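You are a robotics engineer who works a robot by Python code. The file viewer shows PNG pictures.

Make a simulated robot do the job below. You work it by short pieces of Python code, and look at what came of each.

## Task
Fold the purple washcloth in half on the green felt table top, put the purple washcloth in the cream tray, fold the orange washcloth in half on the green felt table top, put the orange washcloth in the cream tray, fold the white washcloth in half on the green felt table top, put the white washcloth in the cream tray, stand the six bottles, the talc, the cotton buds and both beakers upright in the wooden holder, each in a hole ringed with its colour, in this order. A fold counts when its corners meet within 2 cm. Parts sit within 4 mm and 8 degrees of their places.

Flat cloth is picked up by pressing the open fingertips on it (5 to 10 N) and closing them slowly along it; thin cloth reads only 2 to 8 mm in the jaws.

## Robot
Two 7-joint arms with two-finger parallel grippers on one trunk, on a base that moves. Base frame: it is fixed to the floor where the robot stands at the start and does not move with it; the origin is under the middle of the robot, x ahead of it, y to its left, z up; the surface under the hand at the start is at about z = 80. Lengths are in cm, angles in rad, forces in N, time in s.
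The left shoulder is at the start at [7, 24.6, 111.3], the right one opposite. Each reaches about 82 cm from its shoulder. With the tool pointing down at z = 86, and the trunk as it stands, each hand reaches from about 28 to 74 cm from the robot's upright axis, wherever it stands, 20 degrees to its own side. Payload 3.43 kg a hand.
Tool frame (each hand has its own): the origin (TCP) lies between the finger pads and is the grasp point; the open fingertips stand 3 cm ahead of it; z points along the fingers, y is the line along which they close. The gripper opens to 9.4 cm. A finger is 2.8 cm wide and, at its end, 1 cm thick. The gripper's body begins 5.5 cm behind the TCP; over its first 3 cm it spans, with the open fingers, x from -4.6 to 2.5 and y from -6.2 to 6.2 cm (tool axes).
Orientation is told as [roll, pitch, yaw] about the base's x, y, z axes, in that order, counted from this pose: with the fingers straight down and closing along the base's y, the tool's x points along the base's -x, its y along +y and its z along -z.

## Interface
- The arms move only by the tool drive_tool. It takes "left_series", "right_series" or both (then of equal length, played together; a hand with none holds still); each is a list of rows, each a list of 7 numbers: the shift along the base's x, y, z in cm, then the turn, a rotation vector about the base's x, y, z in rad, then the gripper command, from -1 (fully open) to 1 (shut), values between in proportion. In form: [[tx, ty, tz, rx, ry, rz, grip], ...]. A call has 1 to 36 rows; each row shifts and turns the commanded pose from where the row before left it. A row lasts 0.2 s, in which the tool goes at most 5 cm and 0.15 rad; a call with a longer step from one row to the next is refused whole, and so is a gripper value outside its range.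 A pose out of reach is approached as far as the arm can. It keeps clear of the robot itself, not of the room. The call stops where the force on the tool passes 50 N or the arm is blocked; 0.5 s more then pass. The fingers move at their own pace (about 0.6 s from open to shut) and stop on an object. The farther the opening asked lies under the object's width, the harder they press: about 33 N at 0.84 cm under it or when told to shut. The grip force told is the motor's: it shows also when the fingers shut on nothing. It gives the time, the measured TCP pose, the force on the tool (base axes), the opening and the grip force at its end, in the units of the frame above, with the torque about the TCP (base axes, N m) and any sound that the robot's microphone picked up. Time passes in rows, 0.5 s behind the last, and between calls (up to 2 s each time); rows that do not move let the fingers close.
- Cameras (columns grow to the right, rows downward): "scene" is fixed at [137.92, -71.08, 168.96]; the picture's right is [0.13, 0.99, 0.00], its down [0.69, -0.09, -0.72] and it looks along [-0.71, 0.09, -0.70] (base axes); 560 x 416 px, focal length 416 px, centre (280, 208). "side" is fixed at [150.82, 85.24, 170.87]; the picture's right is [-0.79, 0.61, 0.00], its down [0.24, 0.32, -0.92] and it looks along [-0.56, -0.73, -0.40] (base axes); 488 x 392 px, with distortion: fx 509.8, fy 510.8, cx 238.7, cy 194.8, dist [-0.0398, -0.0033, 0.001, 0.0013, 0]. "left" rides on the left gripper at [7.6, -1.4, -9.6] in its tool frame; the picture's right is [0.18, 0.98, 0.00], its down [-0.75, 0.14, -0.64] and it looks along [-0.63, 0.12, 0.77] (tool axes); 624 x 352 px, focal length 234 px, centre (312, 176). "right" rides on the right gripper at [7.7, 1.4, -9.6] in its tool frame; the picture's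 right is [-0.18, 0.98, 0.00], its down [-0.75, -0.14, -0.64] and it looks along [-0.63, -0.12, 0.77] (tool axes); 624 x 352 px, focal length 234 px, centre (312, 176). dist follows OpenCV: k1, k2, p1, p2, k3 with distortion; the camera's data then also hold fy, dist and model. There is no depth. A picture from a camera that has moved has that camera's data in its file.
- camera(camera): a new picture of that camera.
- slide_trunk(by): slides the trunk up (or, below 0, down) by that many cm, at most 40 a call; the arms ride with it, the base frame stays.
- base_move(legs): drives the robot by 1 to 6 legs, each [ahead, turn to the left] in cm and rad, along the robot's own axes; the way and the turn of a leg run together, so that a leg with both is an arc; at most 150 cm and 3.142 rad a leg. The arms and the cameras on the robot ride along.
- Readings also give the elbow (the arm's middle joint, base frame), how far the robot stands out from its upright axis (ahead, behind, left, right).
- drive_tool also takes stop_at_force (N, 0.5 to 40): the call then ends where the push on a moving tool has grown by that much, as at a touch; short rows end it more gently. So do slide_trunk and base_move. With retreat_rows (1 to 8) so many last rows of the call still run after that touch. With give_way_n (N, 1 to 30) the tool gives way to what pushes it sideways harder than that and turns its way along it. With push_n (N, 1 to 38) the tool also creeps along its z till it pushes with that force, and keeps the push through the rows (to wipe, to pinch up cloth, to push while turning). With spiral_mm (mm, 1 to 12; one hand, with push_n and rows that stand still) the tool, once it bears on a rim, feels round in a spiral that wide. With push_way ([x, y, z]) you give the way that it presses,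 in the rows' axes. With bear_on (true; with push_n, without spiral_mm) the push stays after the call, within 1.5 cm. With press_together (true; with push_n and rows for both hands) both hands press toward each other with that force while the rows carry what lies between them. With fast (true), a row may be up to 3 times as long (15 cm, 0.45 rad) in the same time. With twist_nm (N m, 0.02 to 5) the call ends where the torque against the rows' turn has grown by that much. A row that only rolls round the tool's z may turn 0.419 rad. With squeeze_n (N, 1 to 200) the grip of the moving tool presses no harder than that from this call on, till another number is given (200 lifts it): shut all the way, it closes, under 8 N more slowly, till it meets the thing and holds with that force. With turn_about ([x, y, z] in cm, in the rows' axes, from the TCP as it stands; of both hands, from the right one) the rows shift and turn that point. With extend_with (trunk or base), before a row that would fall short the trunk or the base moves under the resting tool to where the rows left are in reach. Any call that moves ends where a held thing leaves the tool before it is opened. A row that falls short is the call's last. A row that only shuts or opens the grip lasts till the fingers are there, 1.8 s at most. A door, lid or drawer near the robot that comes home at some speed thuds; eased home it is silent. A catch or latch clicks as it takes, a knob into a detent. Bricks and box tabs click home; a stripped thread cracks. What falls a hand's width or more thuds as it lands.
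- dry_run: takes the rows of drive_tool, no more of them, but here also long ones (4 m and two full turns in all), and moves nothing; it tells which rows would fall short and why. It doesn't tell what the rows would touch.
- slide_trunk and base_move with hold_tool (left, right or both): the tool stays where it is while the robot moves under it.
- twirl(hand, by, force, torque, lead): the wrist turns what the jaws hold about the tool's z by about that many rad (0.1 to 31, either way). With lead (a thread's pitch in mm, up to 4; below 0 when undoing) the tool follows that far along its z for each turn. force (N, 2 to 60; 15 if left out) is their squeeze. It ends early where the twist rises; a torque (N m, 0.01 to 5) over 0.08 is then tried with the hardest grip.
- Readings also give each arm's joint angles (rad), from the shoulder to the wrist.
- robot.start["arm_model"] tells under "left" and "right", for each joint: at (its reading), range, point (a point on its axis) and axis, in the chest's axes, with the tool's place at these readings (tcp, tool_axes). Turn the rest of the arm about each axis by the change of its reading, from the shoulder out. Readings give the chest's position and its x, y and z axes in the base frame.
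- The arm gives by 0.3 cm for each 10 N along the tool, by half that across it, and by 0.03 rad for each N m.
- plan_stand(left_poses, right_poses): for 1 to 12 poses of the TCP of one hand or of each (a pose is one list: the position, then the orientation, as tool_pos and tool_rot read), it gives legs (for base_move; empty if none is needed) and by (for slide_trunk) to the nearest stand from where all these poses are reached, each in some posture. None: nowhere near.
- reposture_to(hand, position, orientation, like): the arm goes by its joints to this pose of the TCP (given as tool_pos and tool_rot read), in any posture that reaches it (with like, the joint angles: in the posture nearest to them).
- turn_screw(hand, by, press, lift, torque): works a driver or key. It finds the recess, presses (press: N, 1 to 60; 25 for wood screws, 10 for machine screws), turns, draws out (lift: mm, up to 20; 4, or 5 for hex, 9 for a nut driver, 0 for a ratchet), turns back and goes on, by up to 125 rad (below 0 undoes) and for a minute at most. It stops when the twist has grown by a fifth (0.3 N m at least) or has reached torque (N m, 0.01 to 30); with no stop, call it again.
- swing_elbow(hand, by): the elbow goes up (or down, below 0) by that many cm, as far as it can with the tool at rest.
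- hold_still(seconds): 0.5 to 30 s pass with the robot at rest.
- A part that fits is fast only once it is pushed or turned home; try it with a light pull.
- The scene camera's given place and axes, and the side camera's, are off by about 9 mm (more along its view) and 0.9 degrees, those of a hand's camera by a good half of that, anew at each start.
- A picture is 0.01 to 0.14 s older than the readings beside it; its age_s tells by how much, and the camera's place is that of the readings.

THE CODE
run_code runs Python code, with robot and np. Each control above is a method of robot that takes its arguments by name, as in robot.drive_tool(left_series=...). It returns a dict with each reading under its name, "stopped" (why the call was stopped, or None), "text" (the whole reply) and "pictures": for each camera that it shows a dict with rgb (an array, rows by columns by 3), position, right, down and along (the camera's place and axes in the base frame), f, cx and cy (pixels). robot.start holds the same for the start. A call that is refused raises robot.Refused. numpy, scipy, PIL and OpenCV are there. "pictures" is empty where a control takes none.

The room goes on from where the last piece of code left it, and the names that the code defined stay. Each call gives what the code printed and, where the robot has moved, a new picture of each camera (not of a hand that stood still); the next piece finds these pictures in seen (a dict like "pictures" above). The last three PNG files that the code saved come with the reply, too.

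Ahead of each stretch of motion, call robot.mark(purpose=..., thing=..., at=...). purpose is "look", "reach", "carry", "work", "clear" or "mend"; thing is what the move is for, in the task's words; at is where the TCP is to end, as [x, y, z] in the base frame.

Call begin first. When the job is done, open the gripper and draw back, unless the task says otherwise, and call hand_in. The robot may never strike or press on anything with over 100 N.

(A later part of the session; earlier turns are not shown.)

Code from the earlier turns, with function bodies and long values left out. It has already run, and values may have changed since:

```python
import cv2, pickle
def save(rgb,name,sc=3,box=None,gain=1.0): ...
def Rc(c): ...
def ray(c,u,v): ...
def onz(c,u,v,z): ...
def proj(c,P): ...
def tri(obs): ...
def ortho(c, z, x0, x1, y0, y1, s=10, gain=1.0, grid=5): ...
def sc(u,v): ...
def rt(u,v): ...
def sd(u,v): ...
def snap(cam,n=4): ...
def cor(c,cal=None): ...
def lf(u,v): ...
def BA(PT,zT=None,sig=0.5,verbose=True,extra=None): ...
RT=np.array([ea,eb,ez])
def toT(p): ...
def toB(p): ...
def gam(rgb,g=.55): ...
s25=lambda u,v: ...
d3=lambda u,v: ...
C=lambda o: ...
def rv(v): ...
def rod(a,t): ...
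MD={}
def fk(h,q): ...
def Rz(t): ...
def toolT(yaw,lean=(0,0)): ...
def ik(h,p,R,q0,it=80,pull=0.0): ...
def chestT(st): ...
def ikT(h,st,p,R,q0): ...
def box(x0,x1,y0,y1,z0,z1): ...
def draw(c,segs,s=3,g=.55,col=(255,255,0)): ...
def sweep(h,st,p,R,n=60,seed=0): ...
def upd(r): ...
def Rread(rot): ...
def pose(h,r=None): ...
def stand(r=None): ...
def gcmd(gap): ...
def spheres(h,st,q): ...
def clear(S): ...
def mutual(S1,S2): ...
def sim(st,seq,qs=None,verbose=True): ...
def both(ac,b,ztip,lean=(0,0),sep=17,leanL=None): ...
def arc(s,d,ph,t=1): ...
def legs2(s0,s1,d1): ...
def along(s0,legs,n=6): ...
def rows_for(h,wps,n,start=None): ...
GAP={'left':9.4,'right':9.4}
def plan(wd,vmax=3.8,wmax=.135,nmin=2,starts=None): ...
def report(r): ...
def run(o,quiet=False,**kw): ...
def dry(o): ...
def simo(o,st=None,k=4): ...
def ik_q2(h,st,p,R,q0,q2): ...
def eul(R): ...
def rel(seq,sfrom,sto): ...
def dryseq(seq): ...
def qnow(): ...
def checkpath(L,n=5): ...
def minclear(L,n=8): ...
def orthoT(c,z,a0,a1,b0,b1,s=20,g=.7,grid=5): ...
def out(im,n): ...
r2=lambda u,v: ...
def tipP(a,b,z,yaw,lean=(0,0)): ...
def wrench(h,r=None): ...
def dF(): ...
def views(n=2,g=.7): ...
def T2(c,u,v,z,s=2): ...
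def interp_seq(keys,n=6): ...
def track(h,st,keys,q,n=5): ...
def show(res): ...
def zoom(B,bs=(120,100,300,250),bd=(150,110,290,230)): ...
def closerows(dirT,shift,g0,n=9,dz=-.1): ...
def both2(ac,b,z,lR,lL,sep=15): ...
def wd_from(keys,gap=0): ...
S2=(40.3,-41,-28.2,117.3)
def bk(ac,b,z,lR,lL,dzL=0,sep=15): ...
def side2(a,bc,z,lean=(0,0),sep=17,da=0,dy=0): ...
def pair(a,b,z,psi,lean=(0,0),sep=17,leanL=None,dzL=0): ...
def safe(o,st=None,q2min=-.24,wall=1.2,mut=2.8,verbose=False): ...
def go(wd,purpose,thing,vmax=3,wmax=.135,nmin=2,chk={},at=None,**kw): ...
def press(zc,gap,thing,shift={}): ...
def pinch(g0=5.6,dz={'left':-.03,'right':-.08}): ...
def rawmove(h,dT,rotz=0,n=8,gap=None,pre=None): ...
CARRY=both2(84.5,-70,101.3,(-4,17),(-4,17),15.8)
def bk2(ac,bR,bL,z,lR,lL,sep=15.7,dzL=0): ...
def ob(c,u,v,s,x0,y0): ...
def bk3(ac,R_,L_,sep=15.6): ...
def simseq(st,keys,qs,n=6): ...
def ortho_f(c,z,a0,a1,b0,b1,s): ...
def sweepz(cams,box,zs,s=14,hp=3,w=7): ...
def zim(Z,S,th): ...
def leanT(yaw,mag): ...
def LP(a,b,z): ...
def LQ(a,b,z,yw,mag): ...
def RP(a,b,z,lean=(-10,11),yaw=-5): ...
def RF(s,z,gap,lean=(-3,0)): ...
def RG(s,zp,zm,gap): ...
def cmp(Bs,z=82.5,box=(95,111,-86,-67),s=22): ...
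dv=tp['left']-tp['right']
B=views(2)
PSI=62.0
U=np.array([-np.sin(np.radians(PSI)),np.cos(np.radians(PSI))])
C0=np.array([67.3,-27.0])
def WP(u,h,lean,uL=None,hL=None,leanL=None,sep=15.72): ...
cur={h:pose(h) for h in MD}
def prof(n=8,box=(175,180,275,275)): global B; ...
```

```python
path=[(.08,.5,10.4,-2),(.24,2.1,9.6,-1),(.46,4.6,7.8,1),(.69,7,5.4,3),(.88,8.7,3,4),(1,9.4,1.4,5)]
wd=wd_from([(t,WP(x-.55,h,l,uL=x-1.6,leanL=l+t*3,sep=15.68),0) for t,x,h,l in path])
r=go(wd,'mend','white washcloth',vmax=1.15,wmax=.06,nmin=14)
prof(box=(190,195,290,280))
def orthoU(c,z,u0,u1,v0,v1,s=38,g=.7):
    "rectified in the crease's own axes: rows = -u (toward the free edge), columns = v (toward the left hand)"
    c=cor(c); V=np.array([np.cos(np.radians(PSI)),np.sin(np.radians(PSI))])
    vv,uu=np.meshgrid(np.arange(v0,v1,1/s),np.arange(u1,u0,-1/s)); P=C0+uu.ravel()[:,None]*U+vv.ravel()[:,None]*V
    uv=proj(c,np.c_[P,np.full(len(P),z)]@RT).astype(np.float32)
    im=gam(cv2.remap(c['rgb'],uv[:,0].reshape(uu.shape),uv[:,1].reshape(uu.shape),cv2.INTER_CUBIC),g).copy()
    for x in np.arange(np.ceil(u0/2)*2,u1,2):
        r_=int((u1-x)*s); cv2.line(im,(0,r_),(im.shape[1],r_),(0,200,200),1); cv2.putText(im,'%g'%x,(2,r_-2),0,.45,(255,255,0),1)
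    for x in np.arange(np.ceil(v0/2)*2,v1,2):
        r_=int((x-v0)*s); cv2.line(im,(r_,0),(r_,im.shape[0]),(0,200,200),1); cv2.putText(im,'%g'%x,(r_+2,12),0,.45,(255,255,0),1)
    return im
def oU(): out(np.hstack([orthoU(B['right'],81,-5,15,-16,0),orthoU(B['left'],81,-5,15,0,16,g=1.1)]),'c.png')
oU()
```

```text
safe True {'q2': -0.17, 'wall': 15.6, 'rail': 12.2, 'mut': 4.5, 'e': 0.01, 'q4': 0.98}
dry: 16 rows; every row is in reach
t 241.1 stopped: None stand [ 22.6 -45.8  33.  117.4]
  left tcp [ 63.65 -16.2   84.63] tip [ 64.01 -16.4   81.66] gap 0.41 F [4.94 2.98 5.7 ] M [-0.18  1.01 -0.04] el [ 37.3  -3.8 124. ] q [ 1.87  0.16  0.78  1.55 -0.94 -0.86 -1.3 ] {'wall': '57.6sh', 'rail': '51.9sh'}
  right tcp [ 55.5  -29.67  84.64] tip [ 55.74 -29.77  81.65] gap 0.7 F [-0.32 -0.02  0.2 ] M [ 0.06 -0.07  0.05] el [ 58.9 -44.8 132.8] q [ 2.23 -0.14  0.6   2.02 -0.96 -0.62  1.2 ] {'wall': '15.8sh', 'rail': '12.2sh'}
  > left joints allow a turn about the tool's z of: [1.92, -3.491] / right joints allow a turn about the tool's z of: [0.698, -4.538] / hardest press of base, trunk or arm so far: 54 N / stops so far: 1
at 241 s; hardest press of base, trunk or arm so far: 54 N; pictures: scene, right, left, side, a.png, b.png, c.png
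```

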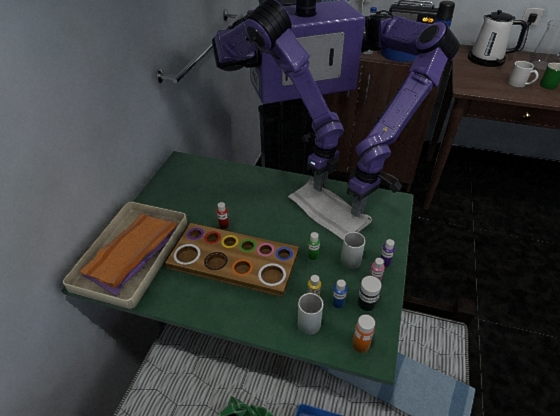

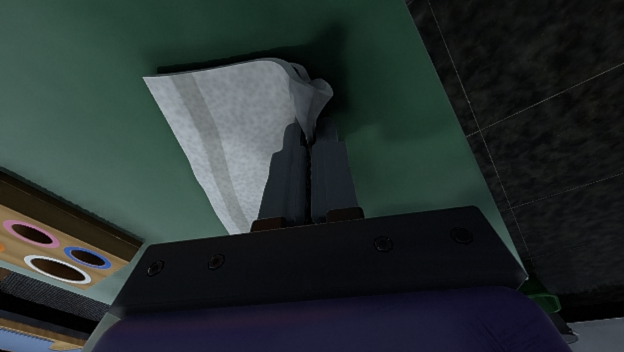

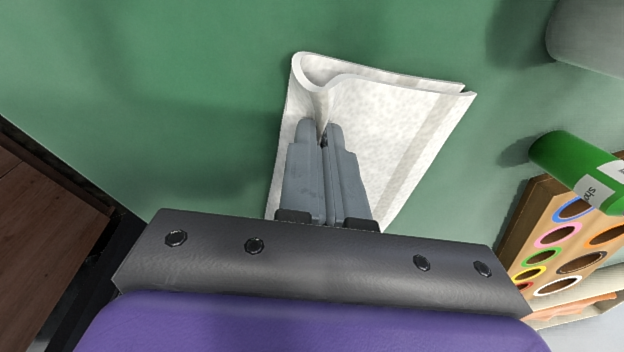

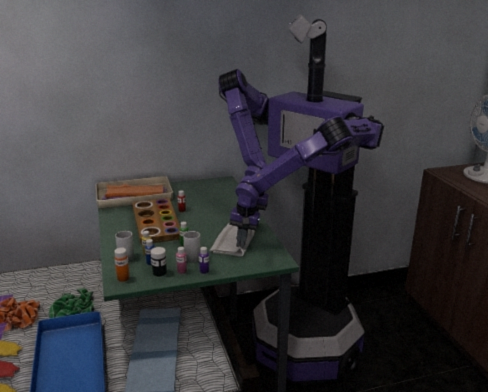

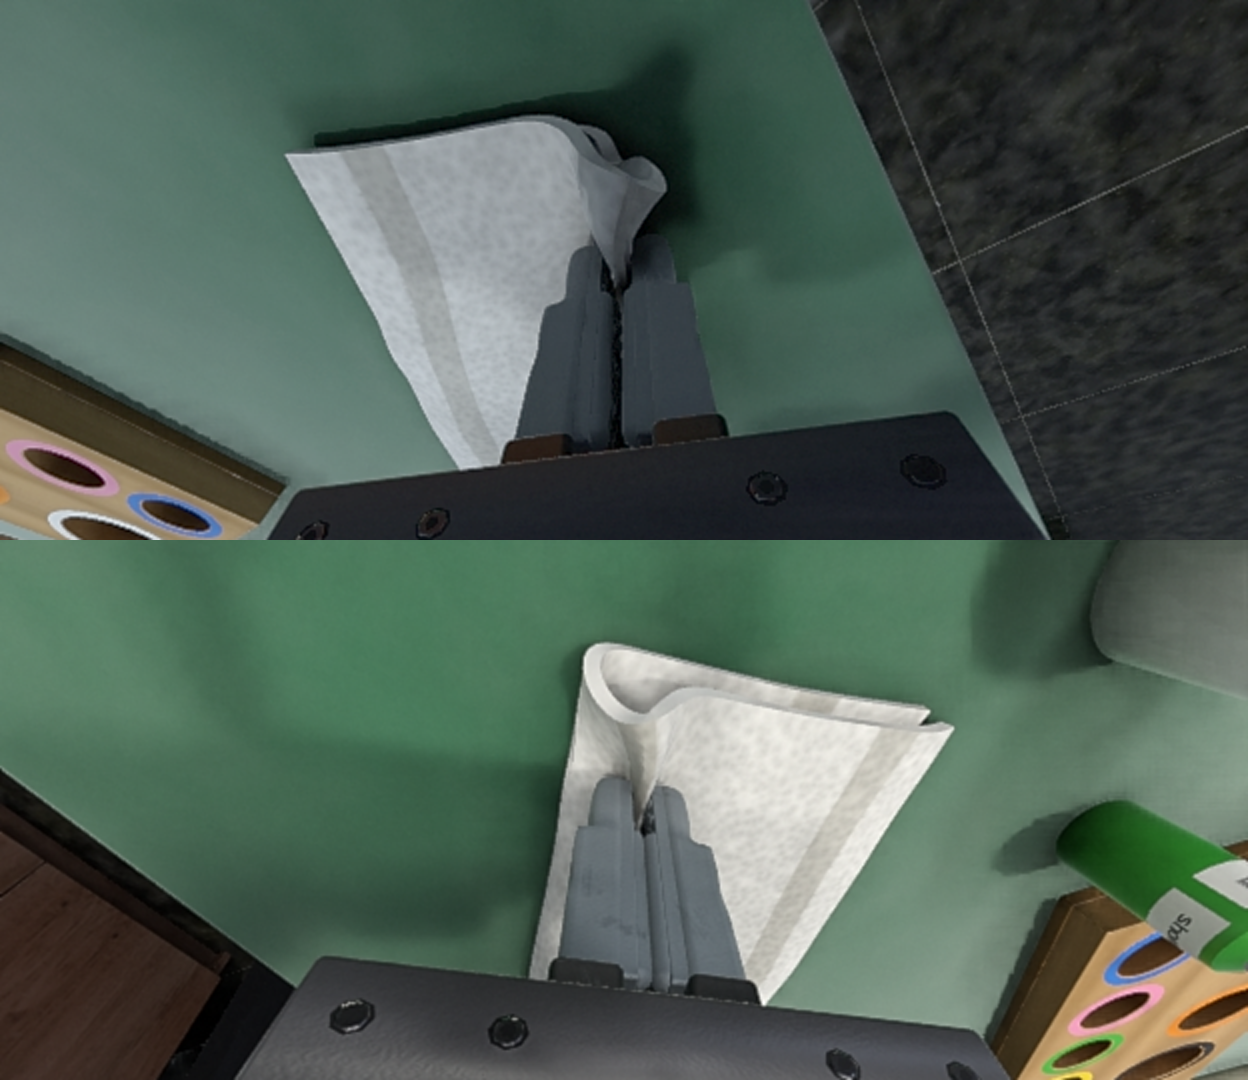

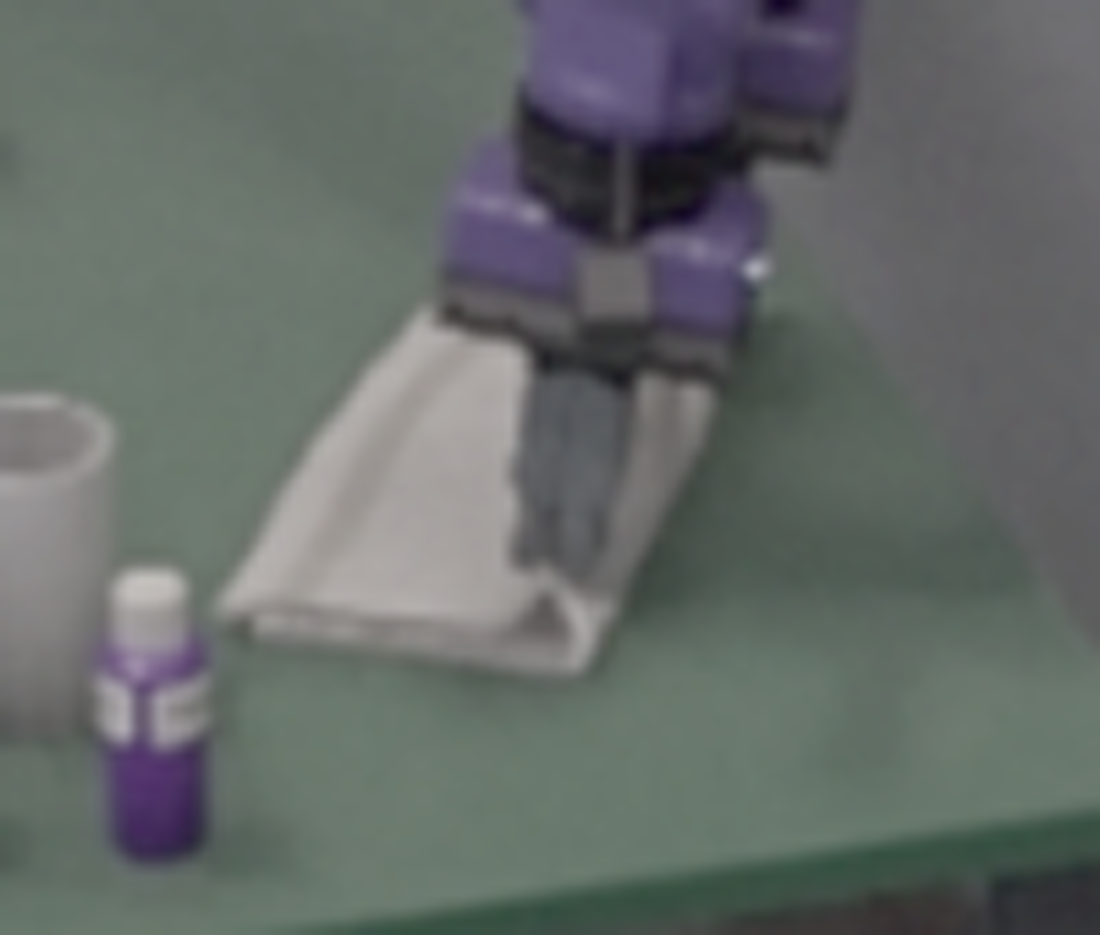

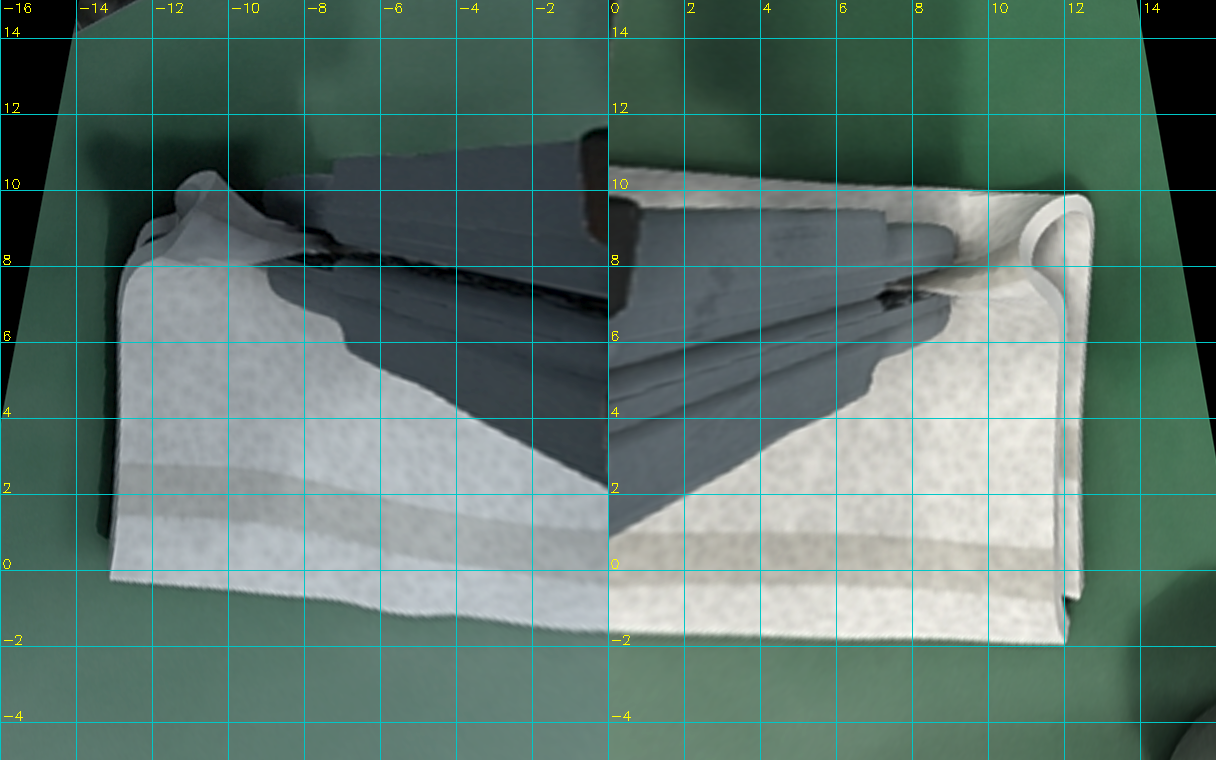

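```python
V=np.array([np.cos(np.radians(PSI)),np.sin(np.radians(PSI))])
def LS(ui,zi,gap,th,v=7.85):
    "left hand: inner pad's edge at (ui, zi), leaning th deg toward the crease"
    t=np.radians(th); c=C0+U*(ui+gap/2*np.cos(t))+V*v
    return (*tipP(c[0],c[1],zi-gap/2*np.sin(t),PSI-180,tuple(U*th)),gap)
r=go({'left':[(.3,*LS(7.3,82.2,1.8,6)),(.65,*LS(7.4,83,4.4,4)),(1,*LS(7.7,81.9,4.4,3.6))]},'mend','white washcloth',vmax=.9,wmax=.06,nmin=9)
Z0={h:wrench(h) for h in MD}
prof(box=(190,195,290,280)); oU()
```

```text
safe True {'q2': 0.15, 'wall': 15.8, 'rail': 12.2, 'mut': 4.7, 'e': 0.01, 'q4': 1.54}
dry: 9 rows; every row is in reach
t 243.2 stopped: None stand [ 22.6 -45.8  33.  117.4]
  left tcp [ 62.15 -15.35  84.83] tip [ 62.34 -15.44  81.84] gap 4.44 F [5.03 2.48 5.8 ] M [-0.18  0.9   0.02] el [ 37.1  -3.9 124.8] q [ 1.91  0.16  0.75  1.58 -0.9  -0.91 -1.28] {'wall': '57.5sh', 'rail': '51.9sh'}
  right tcp [ 55.53 -29.68  84.64] tip [ 55.77 -29.78  81.65] gap 0.7 F [-0.33 -0.24  0.3 ] M [ 0.07 -0.08  0.05] el [ 58.9 -44.8 132.8] q [ 2.23 -0.14  0.6   2.02 -0.96 -0.61  1.2 ] {'wall': '15.8sh', 'rail': '12.2sh'}
  > left joints allow a turn about the tool's z of: [1.92, -3.142] / hardest press of base, trunk or arm so far: 54 N / stops so far: 1
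at 243 s; hardest press of base, trunk or arm so far: 54 N; pictures: scene, left, side, a.png, b.png, c.png
```

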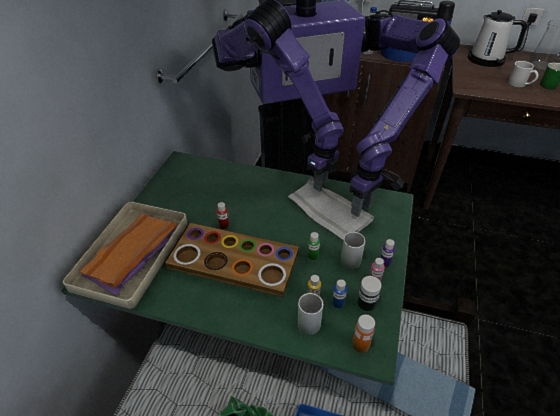

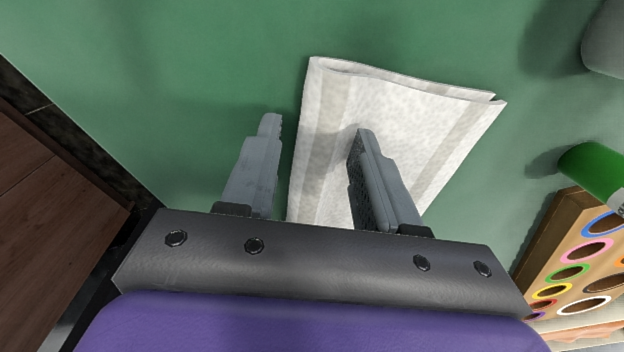

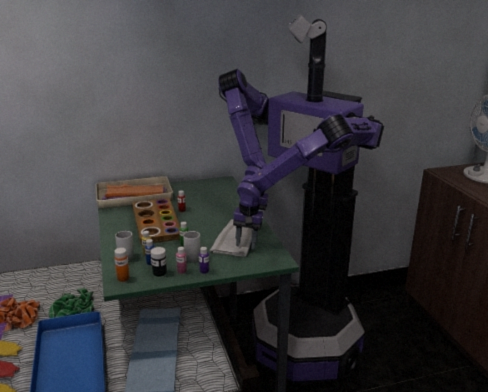

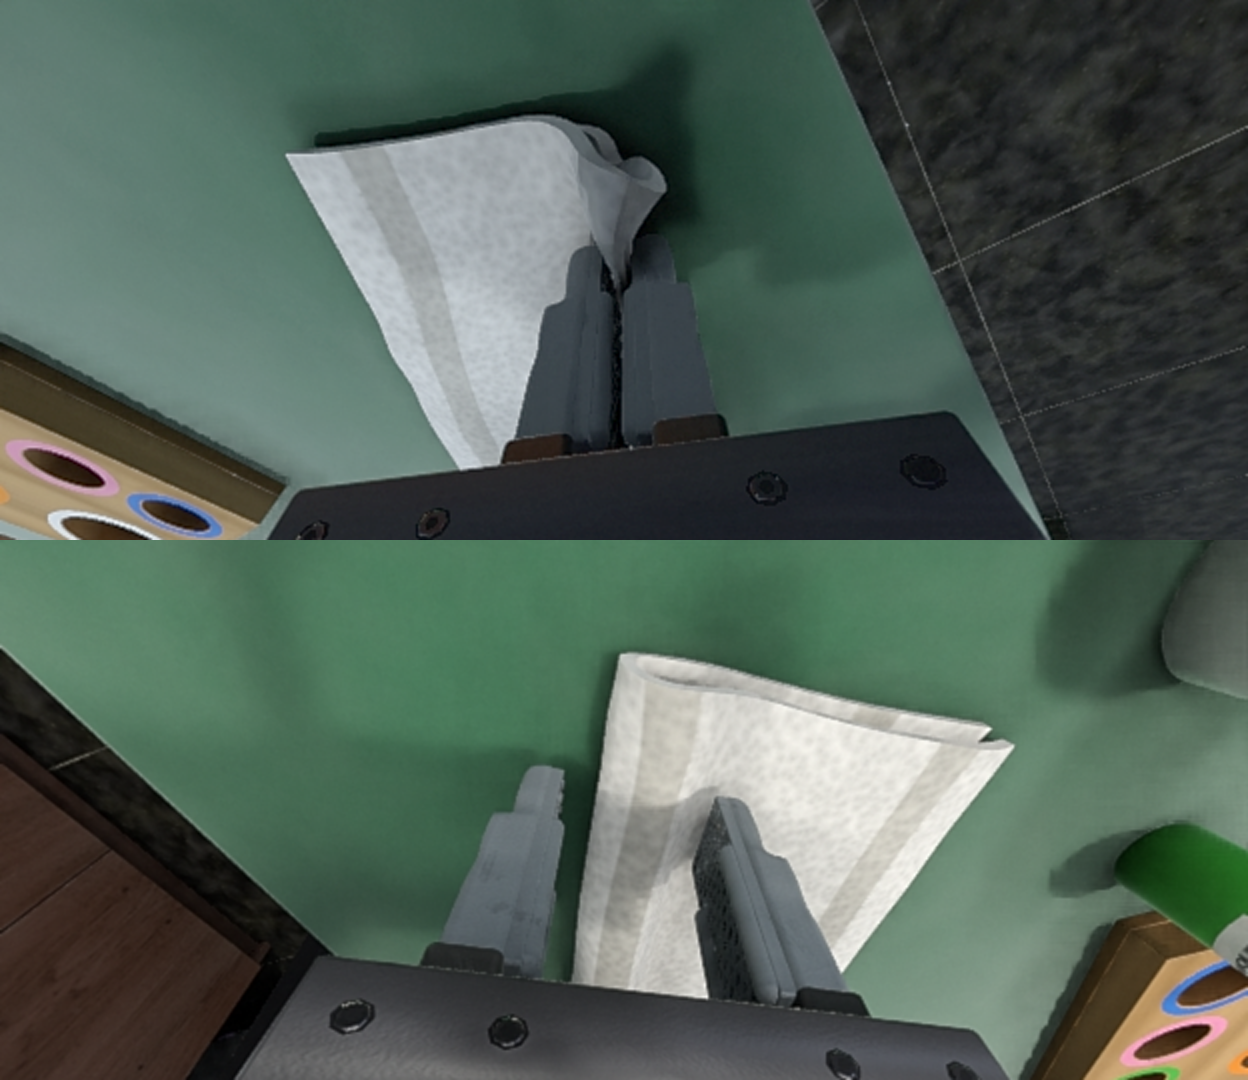

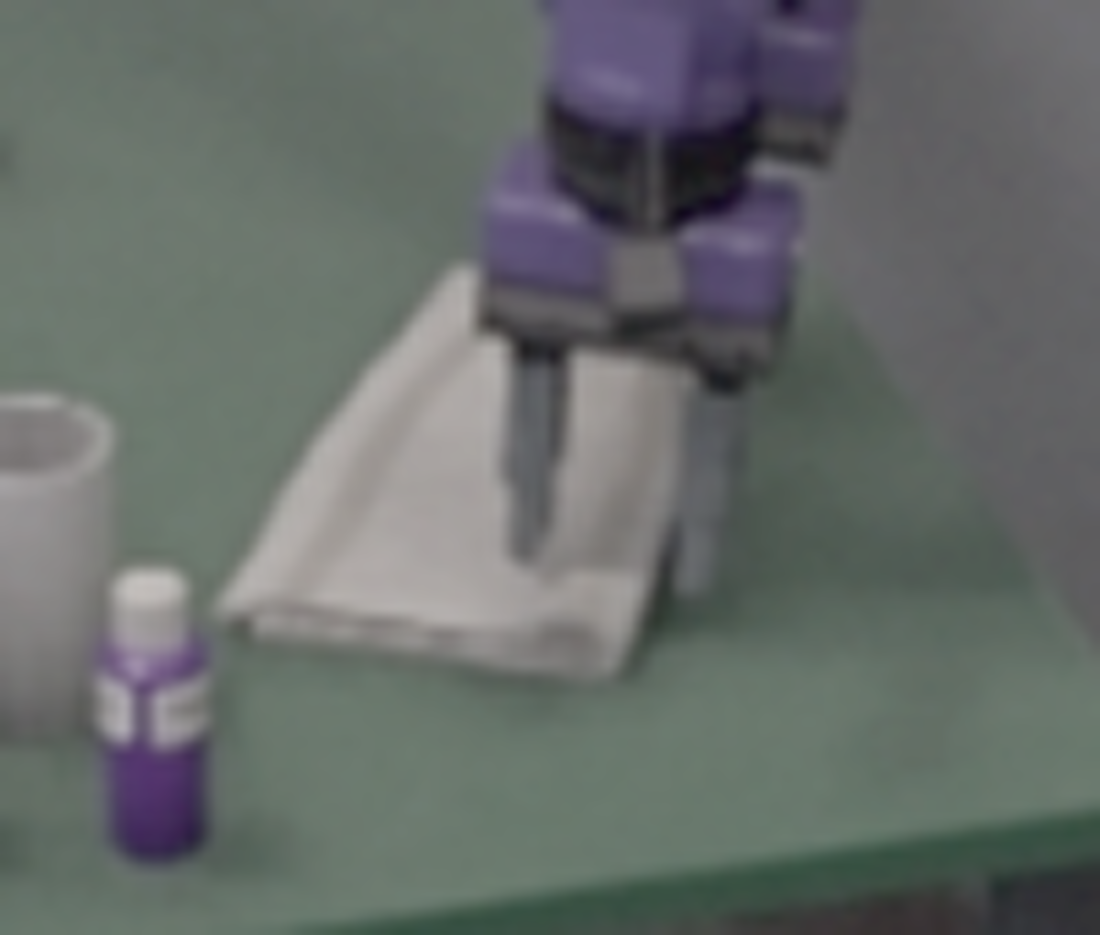

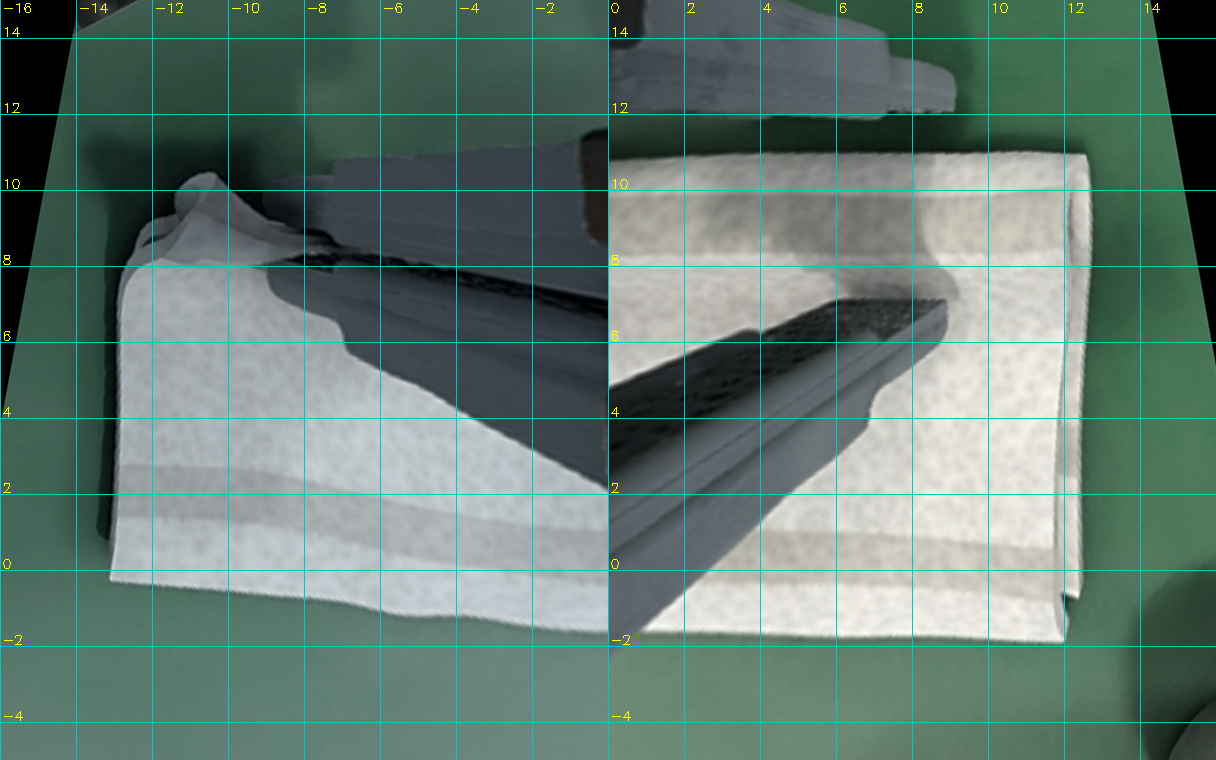

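```python
r=go({'left':[(.28,*LS(7.7,80.45,4.4,3.6)),(.52,*LS(7.67,80.43,3.2,5)),(.73,*LS(7.64,80.42,2.2,7.3)),(.88,*LS(7.62,80.42,1.6,10)),(1,*LS(7.6,80.42,1.22,12))]},'mend','white washcloth',vmax=.55,wmax=.04,nmin=15)
dF()
rows=np.array([[*toB(np.r_[-U*.2,0.03]),0,0,0,gcmd(.85)],[0,0,0,0,0,0,1.],[0,0,0,0,0,0,1.]],float).tolist()
r=upd(robot.drive_tool(left_series=rows));report(r);dF();GAP.update(left=0);print(r['left_grasp_force'],r['right_grasp_force'])
prof(box=(190,195,290,280)); oU()
```

```text
safe True {'q2': 0.14, 'wall': 15.8, 'rail': 12.2, 'mut': 4.7, 'e': 0.01, 'q4': 1.54}
dry: 15 rows; every row is in reach
t 246.5 stopped: None stand [ 22.5 -45.8  33.1 117.4]
  left tcp [ 63.06 -15.91  83.39] tip [ 63.58 -16.19  80.45] gap 1.33 F [ 1.33  3.89 11.5 ] M [-0.12  0.94 -0.05] el [ 36.8  -3.1 123.8] q [ 1.87  0.18  0.74  1.59 -1.02 -0.73 -1.3 ] {'wall': '57.6sh', 'rail': '51.9sh'}
  right tcp [ 55.45 -29.68  84.67] tip [ 55.7  -29.78  81.68] gap 0.7 F [-0.02 -0.22  0.2 ] M [ 0.08 -0.04  0.03] el [ 58.9 -44.8 132.8] q [ 2.23 -0.14  0.6   2.02 -0.96 -0.61  1.2 ] {'wall': '15.8sh', 'rail': '12.2sh'}
  > left joints allow a turn about the tool's z of: [1.92, -4.014] / hardest press of base, trunk or arm so far: 54 N / stops so far: 1
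 d left [-3.7   1.41  5.7   0.06  0.04 -0.07]
 d right [ 0.32  0.02 -0.1   0.01  0.04 -0.02]
t 247.3 stopped: None stand [ 22.4 -45.9  33.  117.4]
  left tcp [ 63.22 -16.13  83.51] tip [ 63.75 -16.42  80.57] gap 0.52 F [ 1.38  1.64 13.8 ] M [-0.16  1.07 -0.08] el [ 36.8  -3.2 123.8] q [ 1.87  0.18  0.74  1.59 -1.01 -0.73 -1.31] {'wall': '57.5sh', 'rail': '51.9sh'}
  right tcp [ 55.43 -29.73  84.69] tip [ 55.68 -29.83  81.7 ] gap 0.7 F [0.19 0.08 0.2 ] M [ 0.07 -0.04  0.03] el [ 58.9 -44.8 132.8] q [ 2.23 -0.14  0.6   2.02 -0.96 -0.61  1.2 ] {'wall': '15.7sh', 'rail': '12.1sh'}
  > left joints allow a turn about the tool's z of: [1.92, -4.014] / hardest press of base, trunk or arm so far: 54 N / stops so far: 1
 d left [-3.65 -0.84  8.    0.02  0.17 -0.1 ]
 d right [ 0.52  0.32 -0.1  -0.01  0.04 -0.02]
33.3 5.5
at 247 s; hardest press of base, trunk or arm so far: 54 N; pictures: scene, left, side, a.png, b.png, c.png
```

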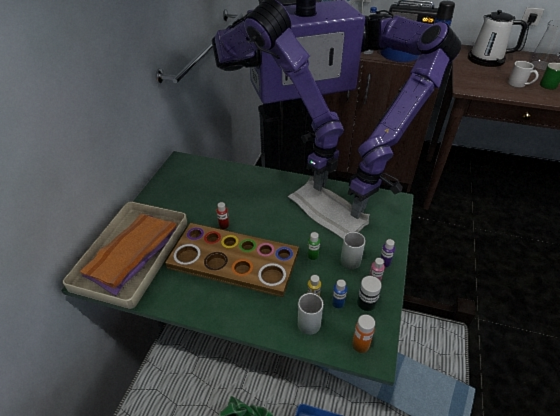

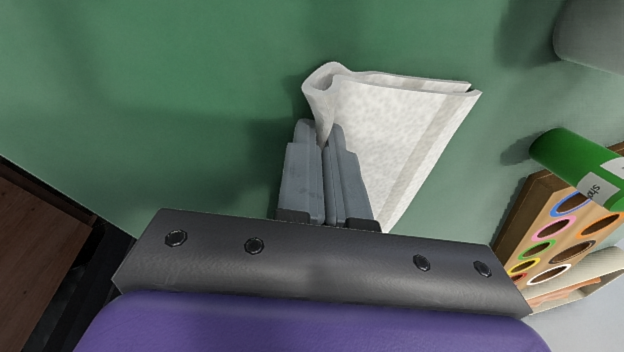

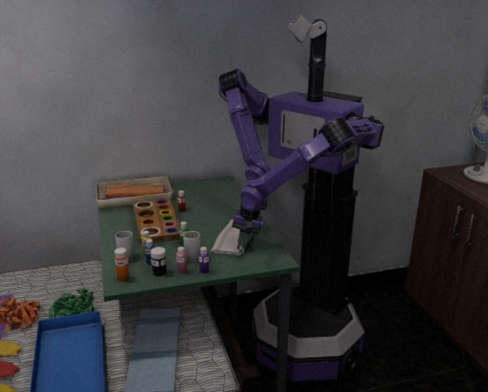

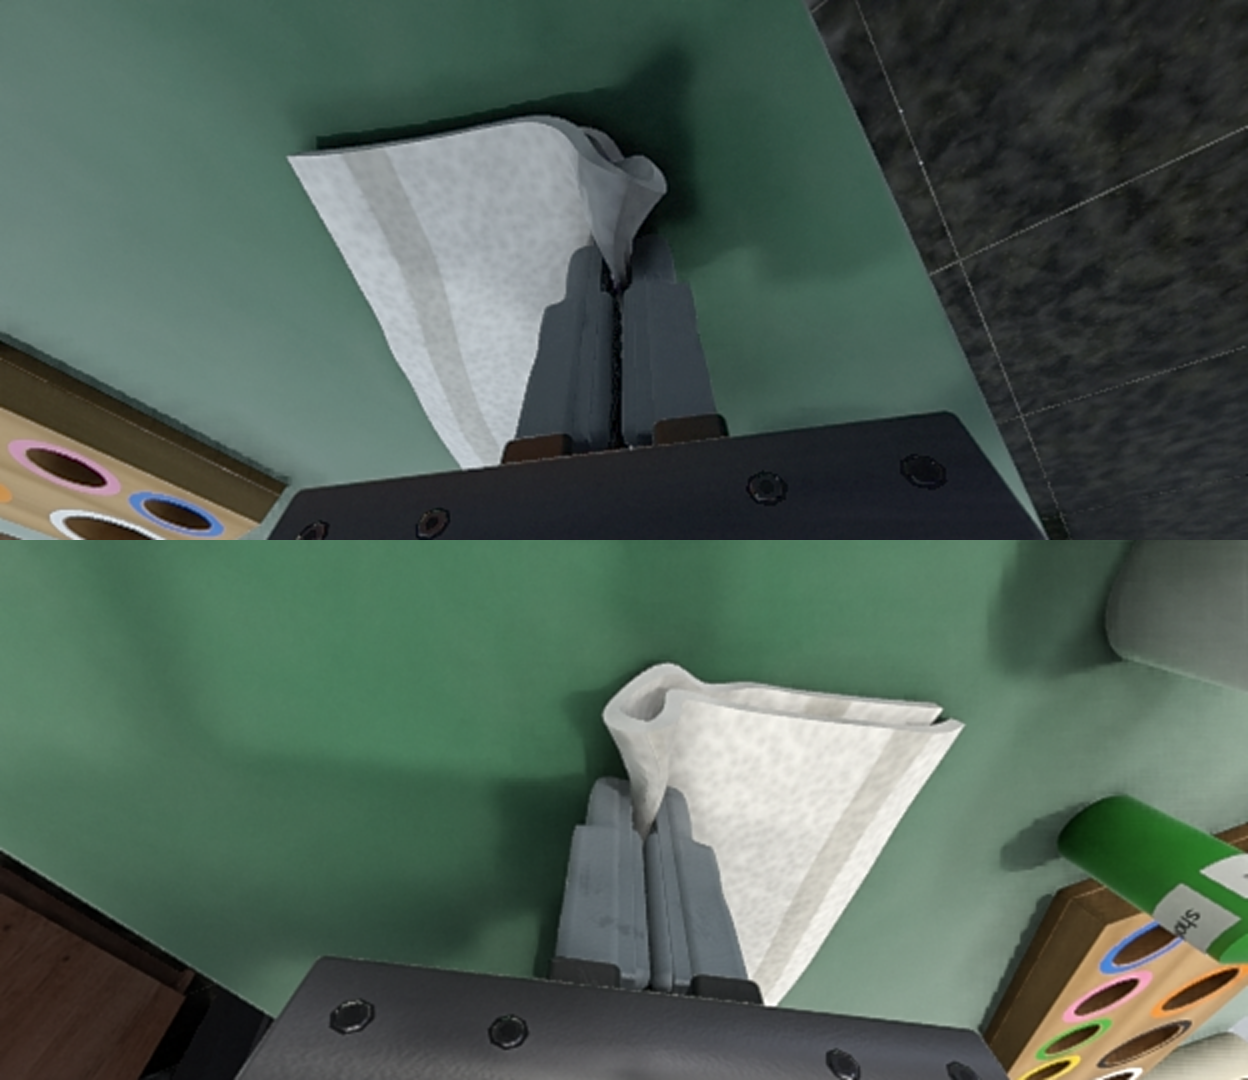

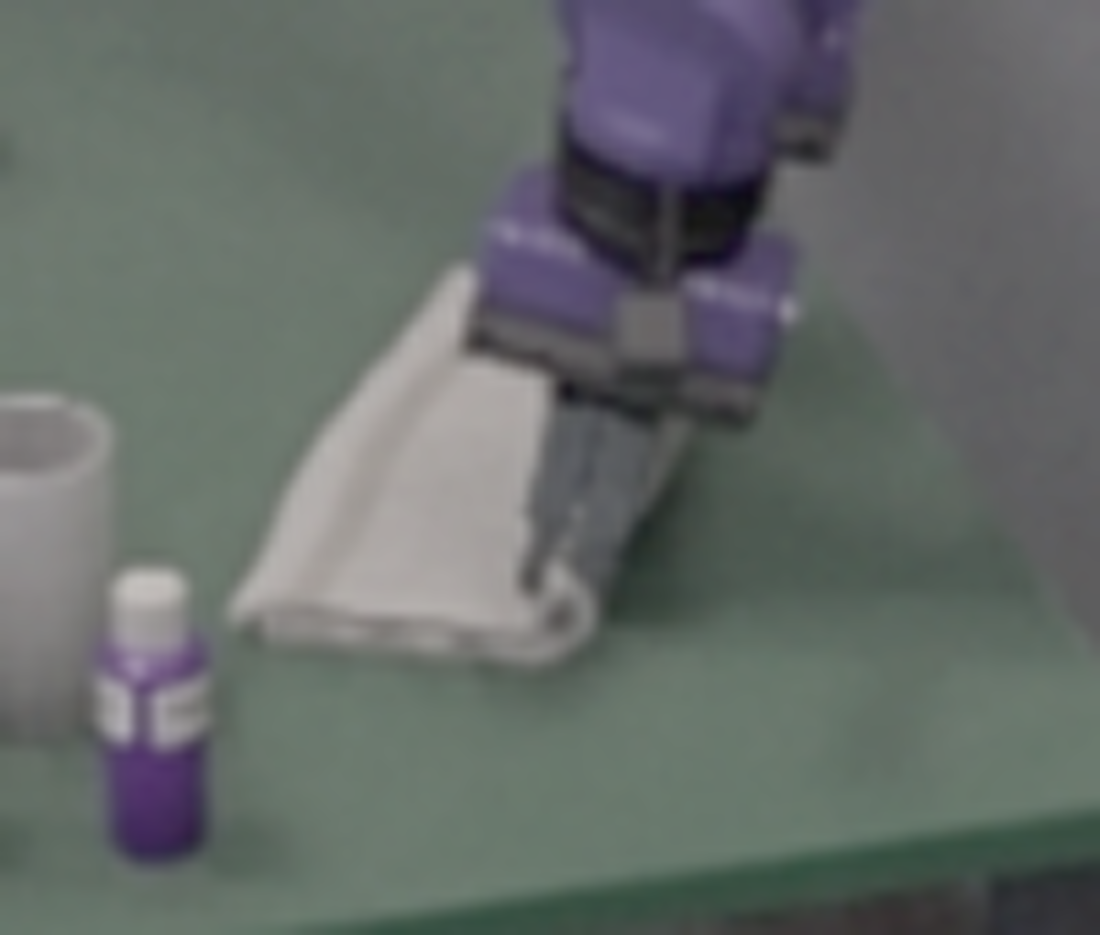

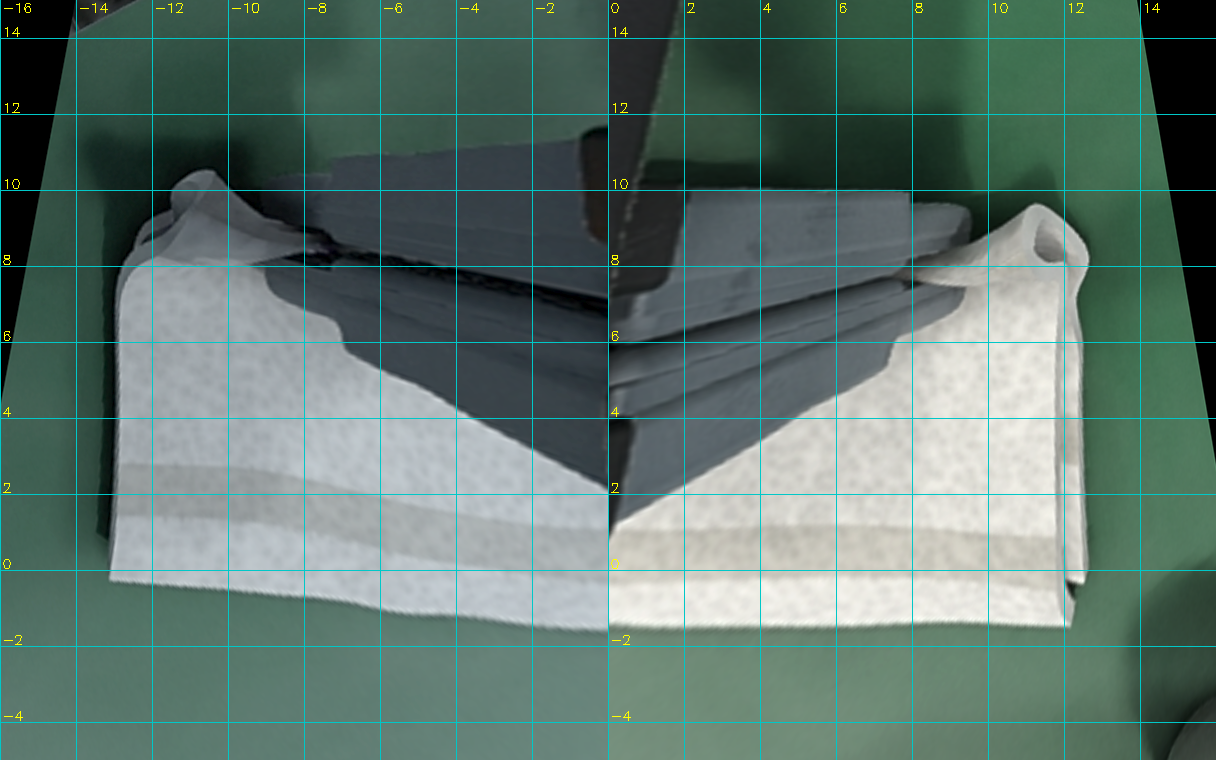

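```python
Cc=rel([CARRY],S2,stand())[0]
Cw={h:(Cc[h][0]+(.07 if h=='right' else -.07)*dv/15.8+[0,0,1.0],Cc[h][1]) for h in Cc}
wd=wd_from([(.14,WP(8.0,3.9,7,uL=7.3,hL=3.4,leanL=12,sep=15.62),0),(.45,WP(3.2,10.6,10,uL=3,leanL=13,sep=15.64),0),(1,Cw,0)])
r=go(wd,'carry','white washcloth',vmax=2.2,wmax=.075,nmin=13)
prof(box=(175,170,275,265)); Bw9=B; print(r['left_grasp_force'],r['right_grasp_force'])
save(gam(B['scene']['rgb']),'c.png',8,(280,130,400,250))
```

```text
safe True {'q2': -0.14, 'wall': 15.3, 'rail': 11.9, 'mut': 4.4, 'e': 0.01, 'q4': 1.33}
dry: 15 rows; every row is in reach
t 250.8 stopped: None stand [ 22.6 -45.8  33.  117.3]
  left tcp [ 72.12 -13.89 104.89] tip [ 72.99 -14.11 102.03] gap 0.49 F [4.55 2.61 5.7 ] M [-0.1   1.08 -0.08] el [ 34.8  -4.3 130.2] q [ 2.09  0.21  1.    1.34 -0.66 -1.17 -1.42] {'wall': '57.2sh', 'rail': '51.5sh'}
  right tcp [ 64.62 -27.63 105.17] tip [ 65.47 -27.88 102.31] gap 0.7 F [-0.39 -0.37 -0.2 ] M [ 0.06 -0.09  0.04] el [ 56.4 -54.3 141.2] q [ 2.61  0.1   0.72  1.92 -0.53 -1.21  0.98] {'wall': '15.4sh', 'rail': '12.0sh'}
  > left joints allow a turn about the tool's z of: [1.745, -3.84] / right joints allow a turn about the tool's z of: [1.92, -5.061] / hardest press of base, trunk or arm so far: 54 N / stops so far: 1
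33.3 5.8
at 252 s; hardest press of base, trunk or arm so far: 54 N; pictures: scene, right, left, side, a.png, b.png, c.png
```

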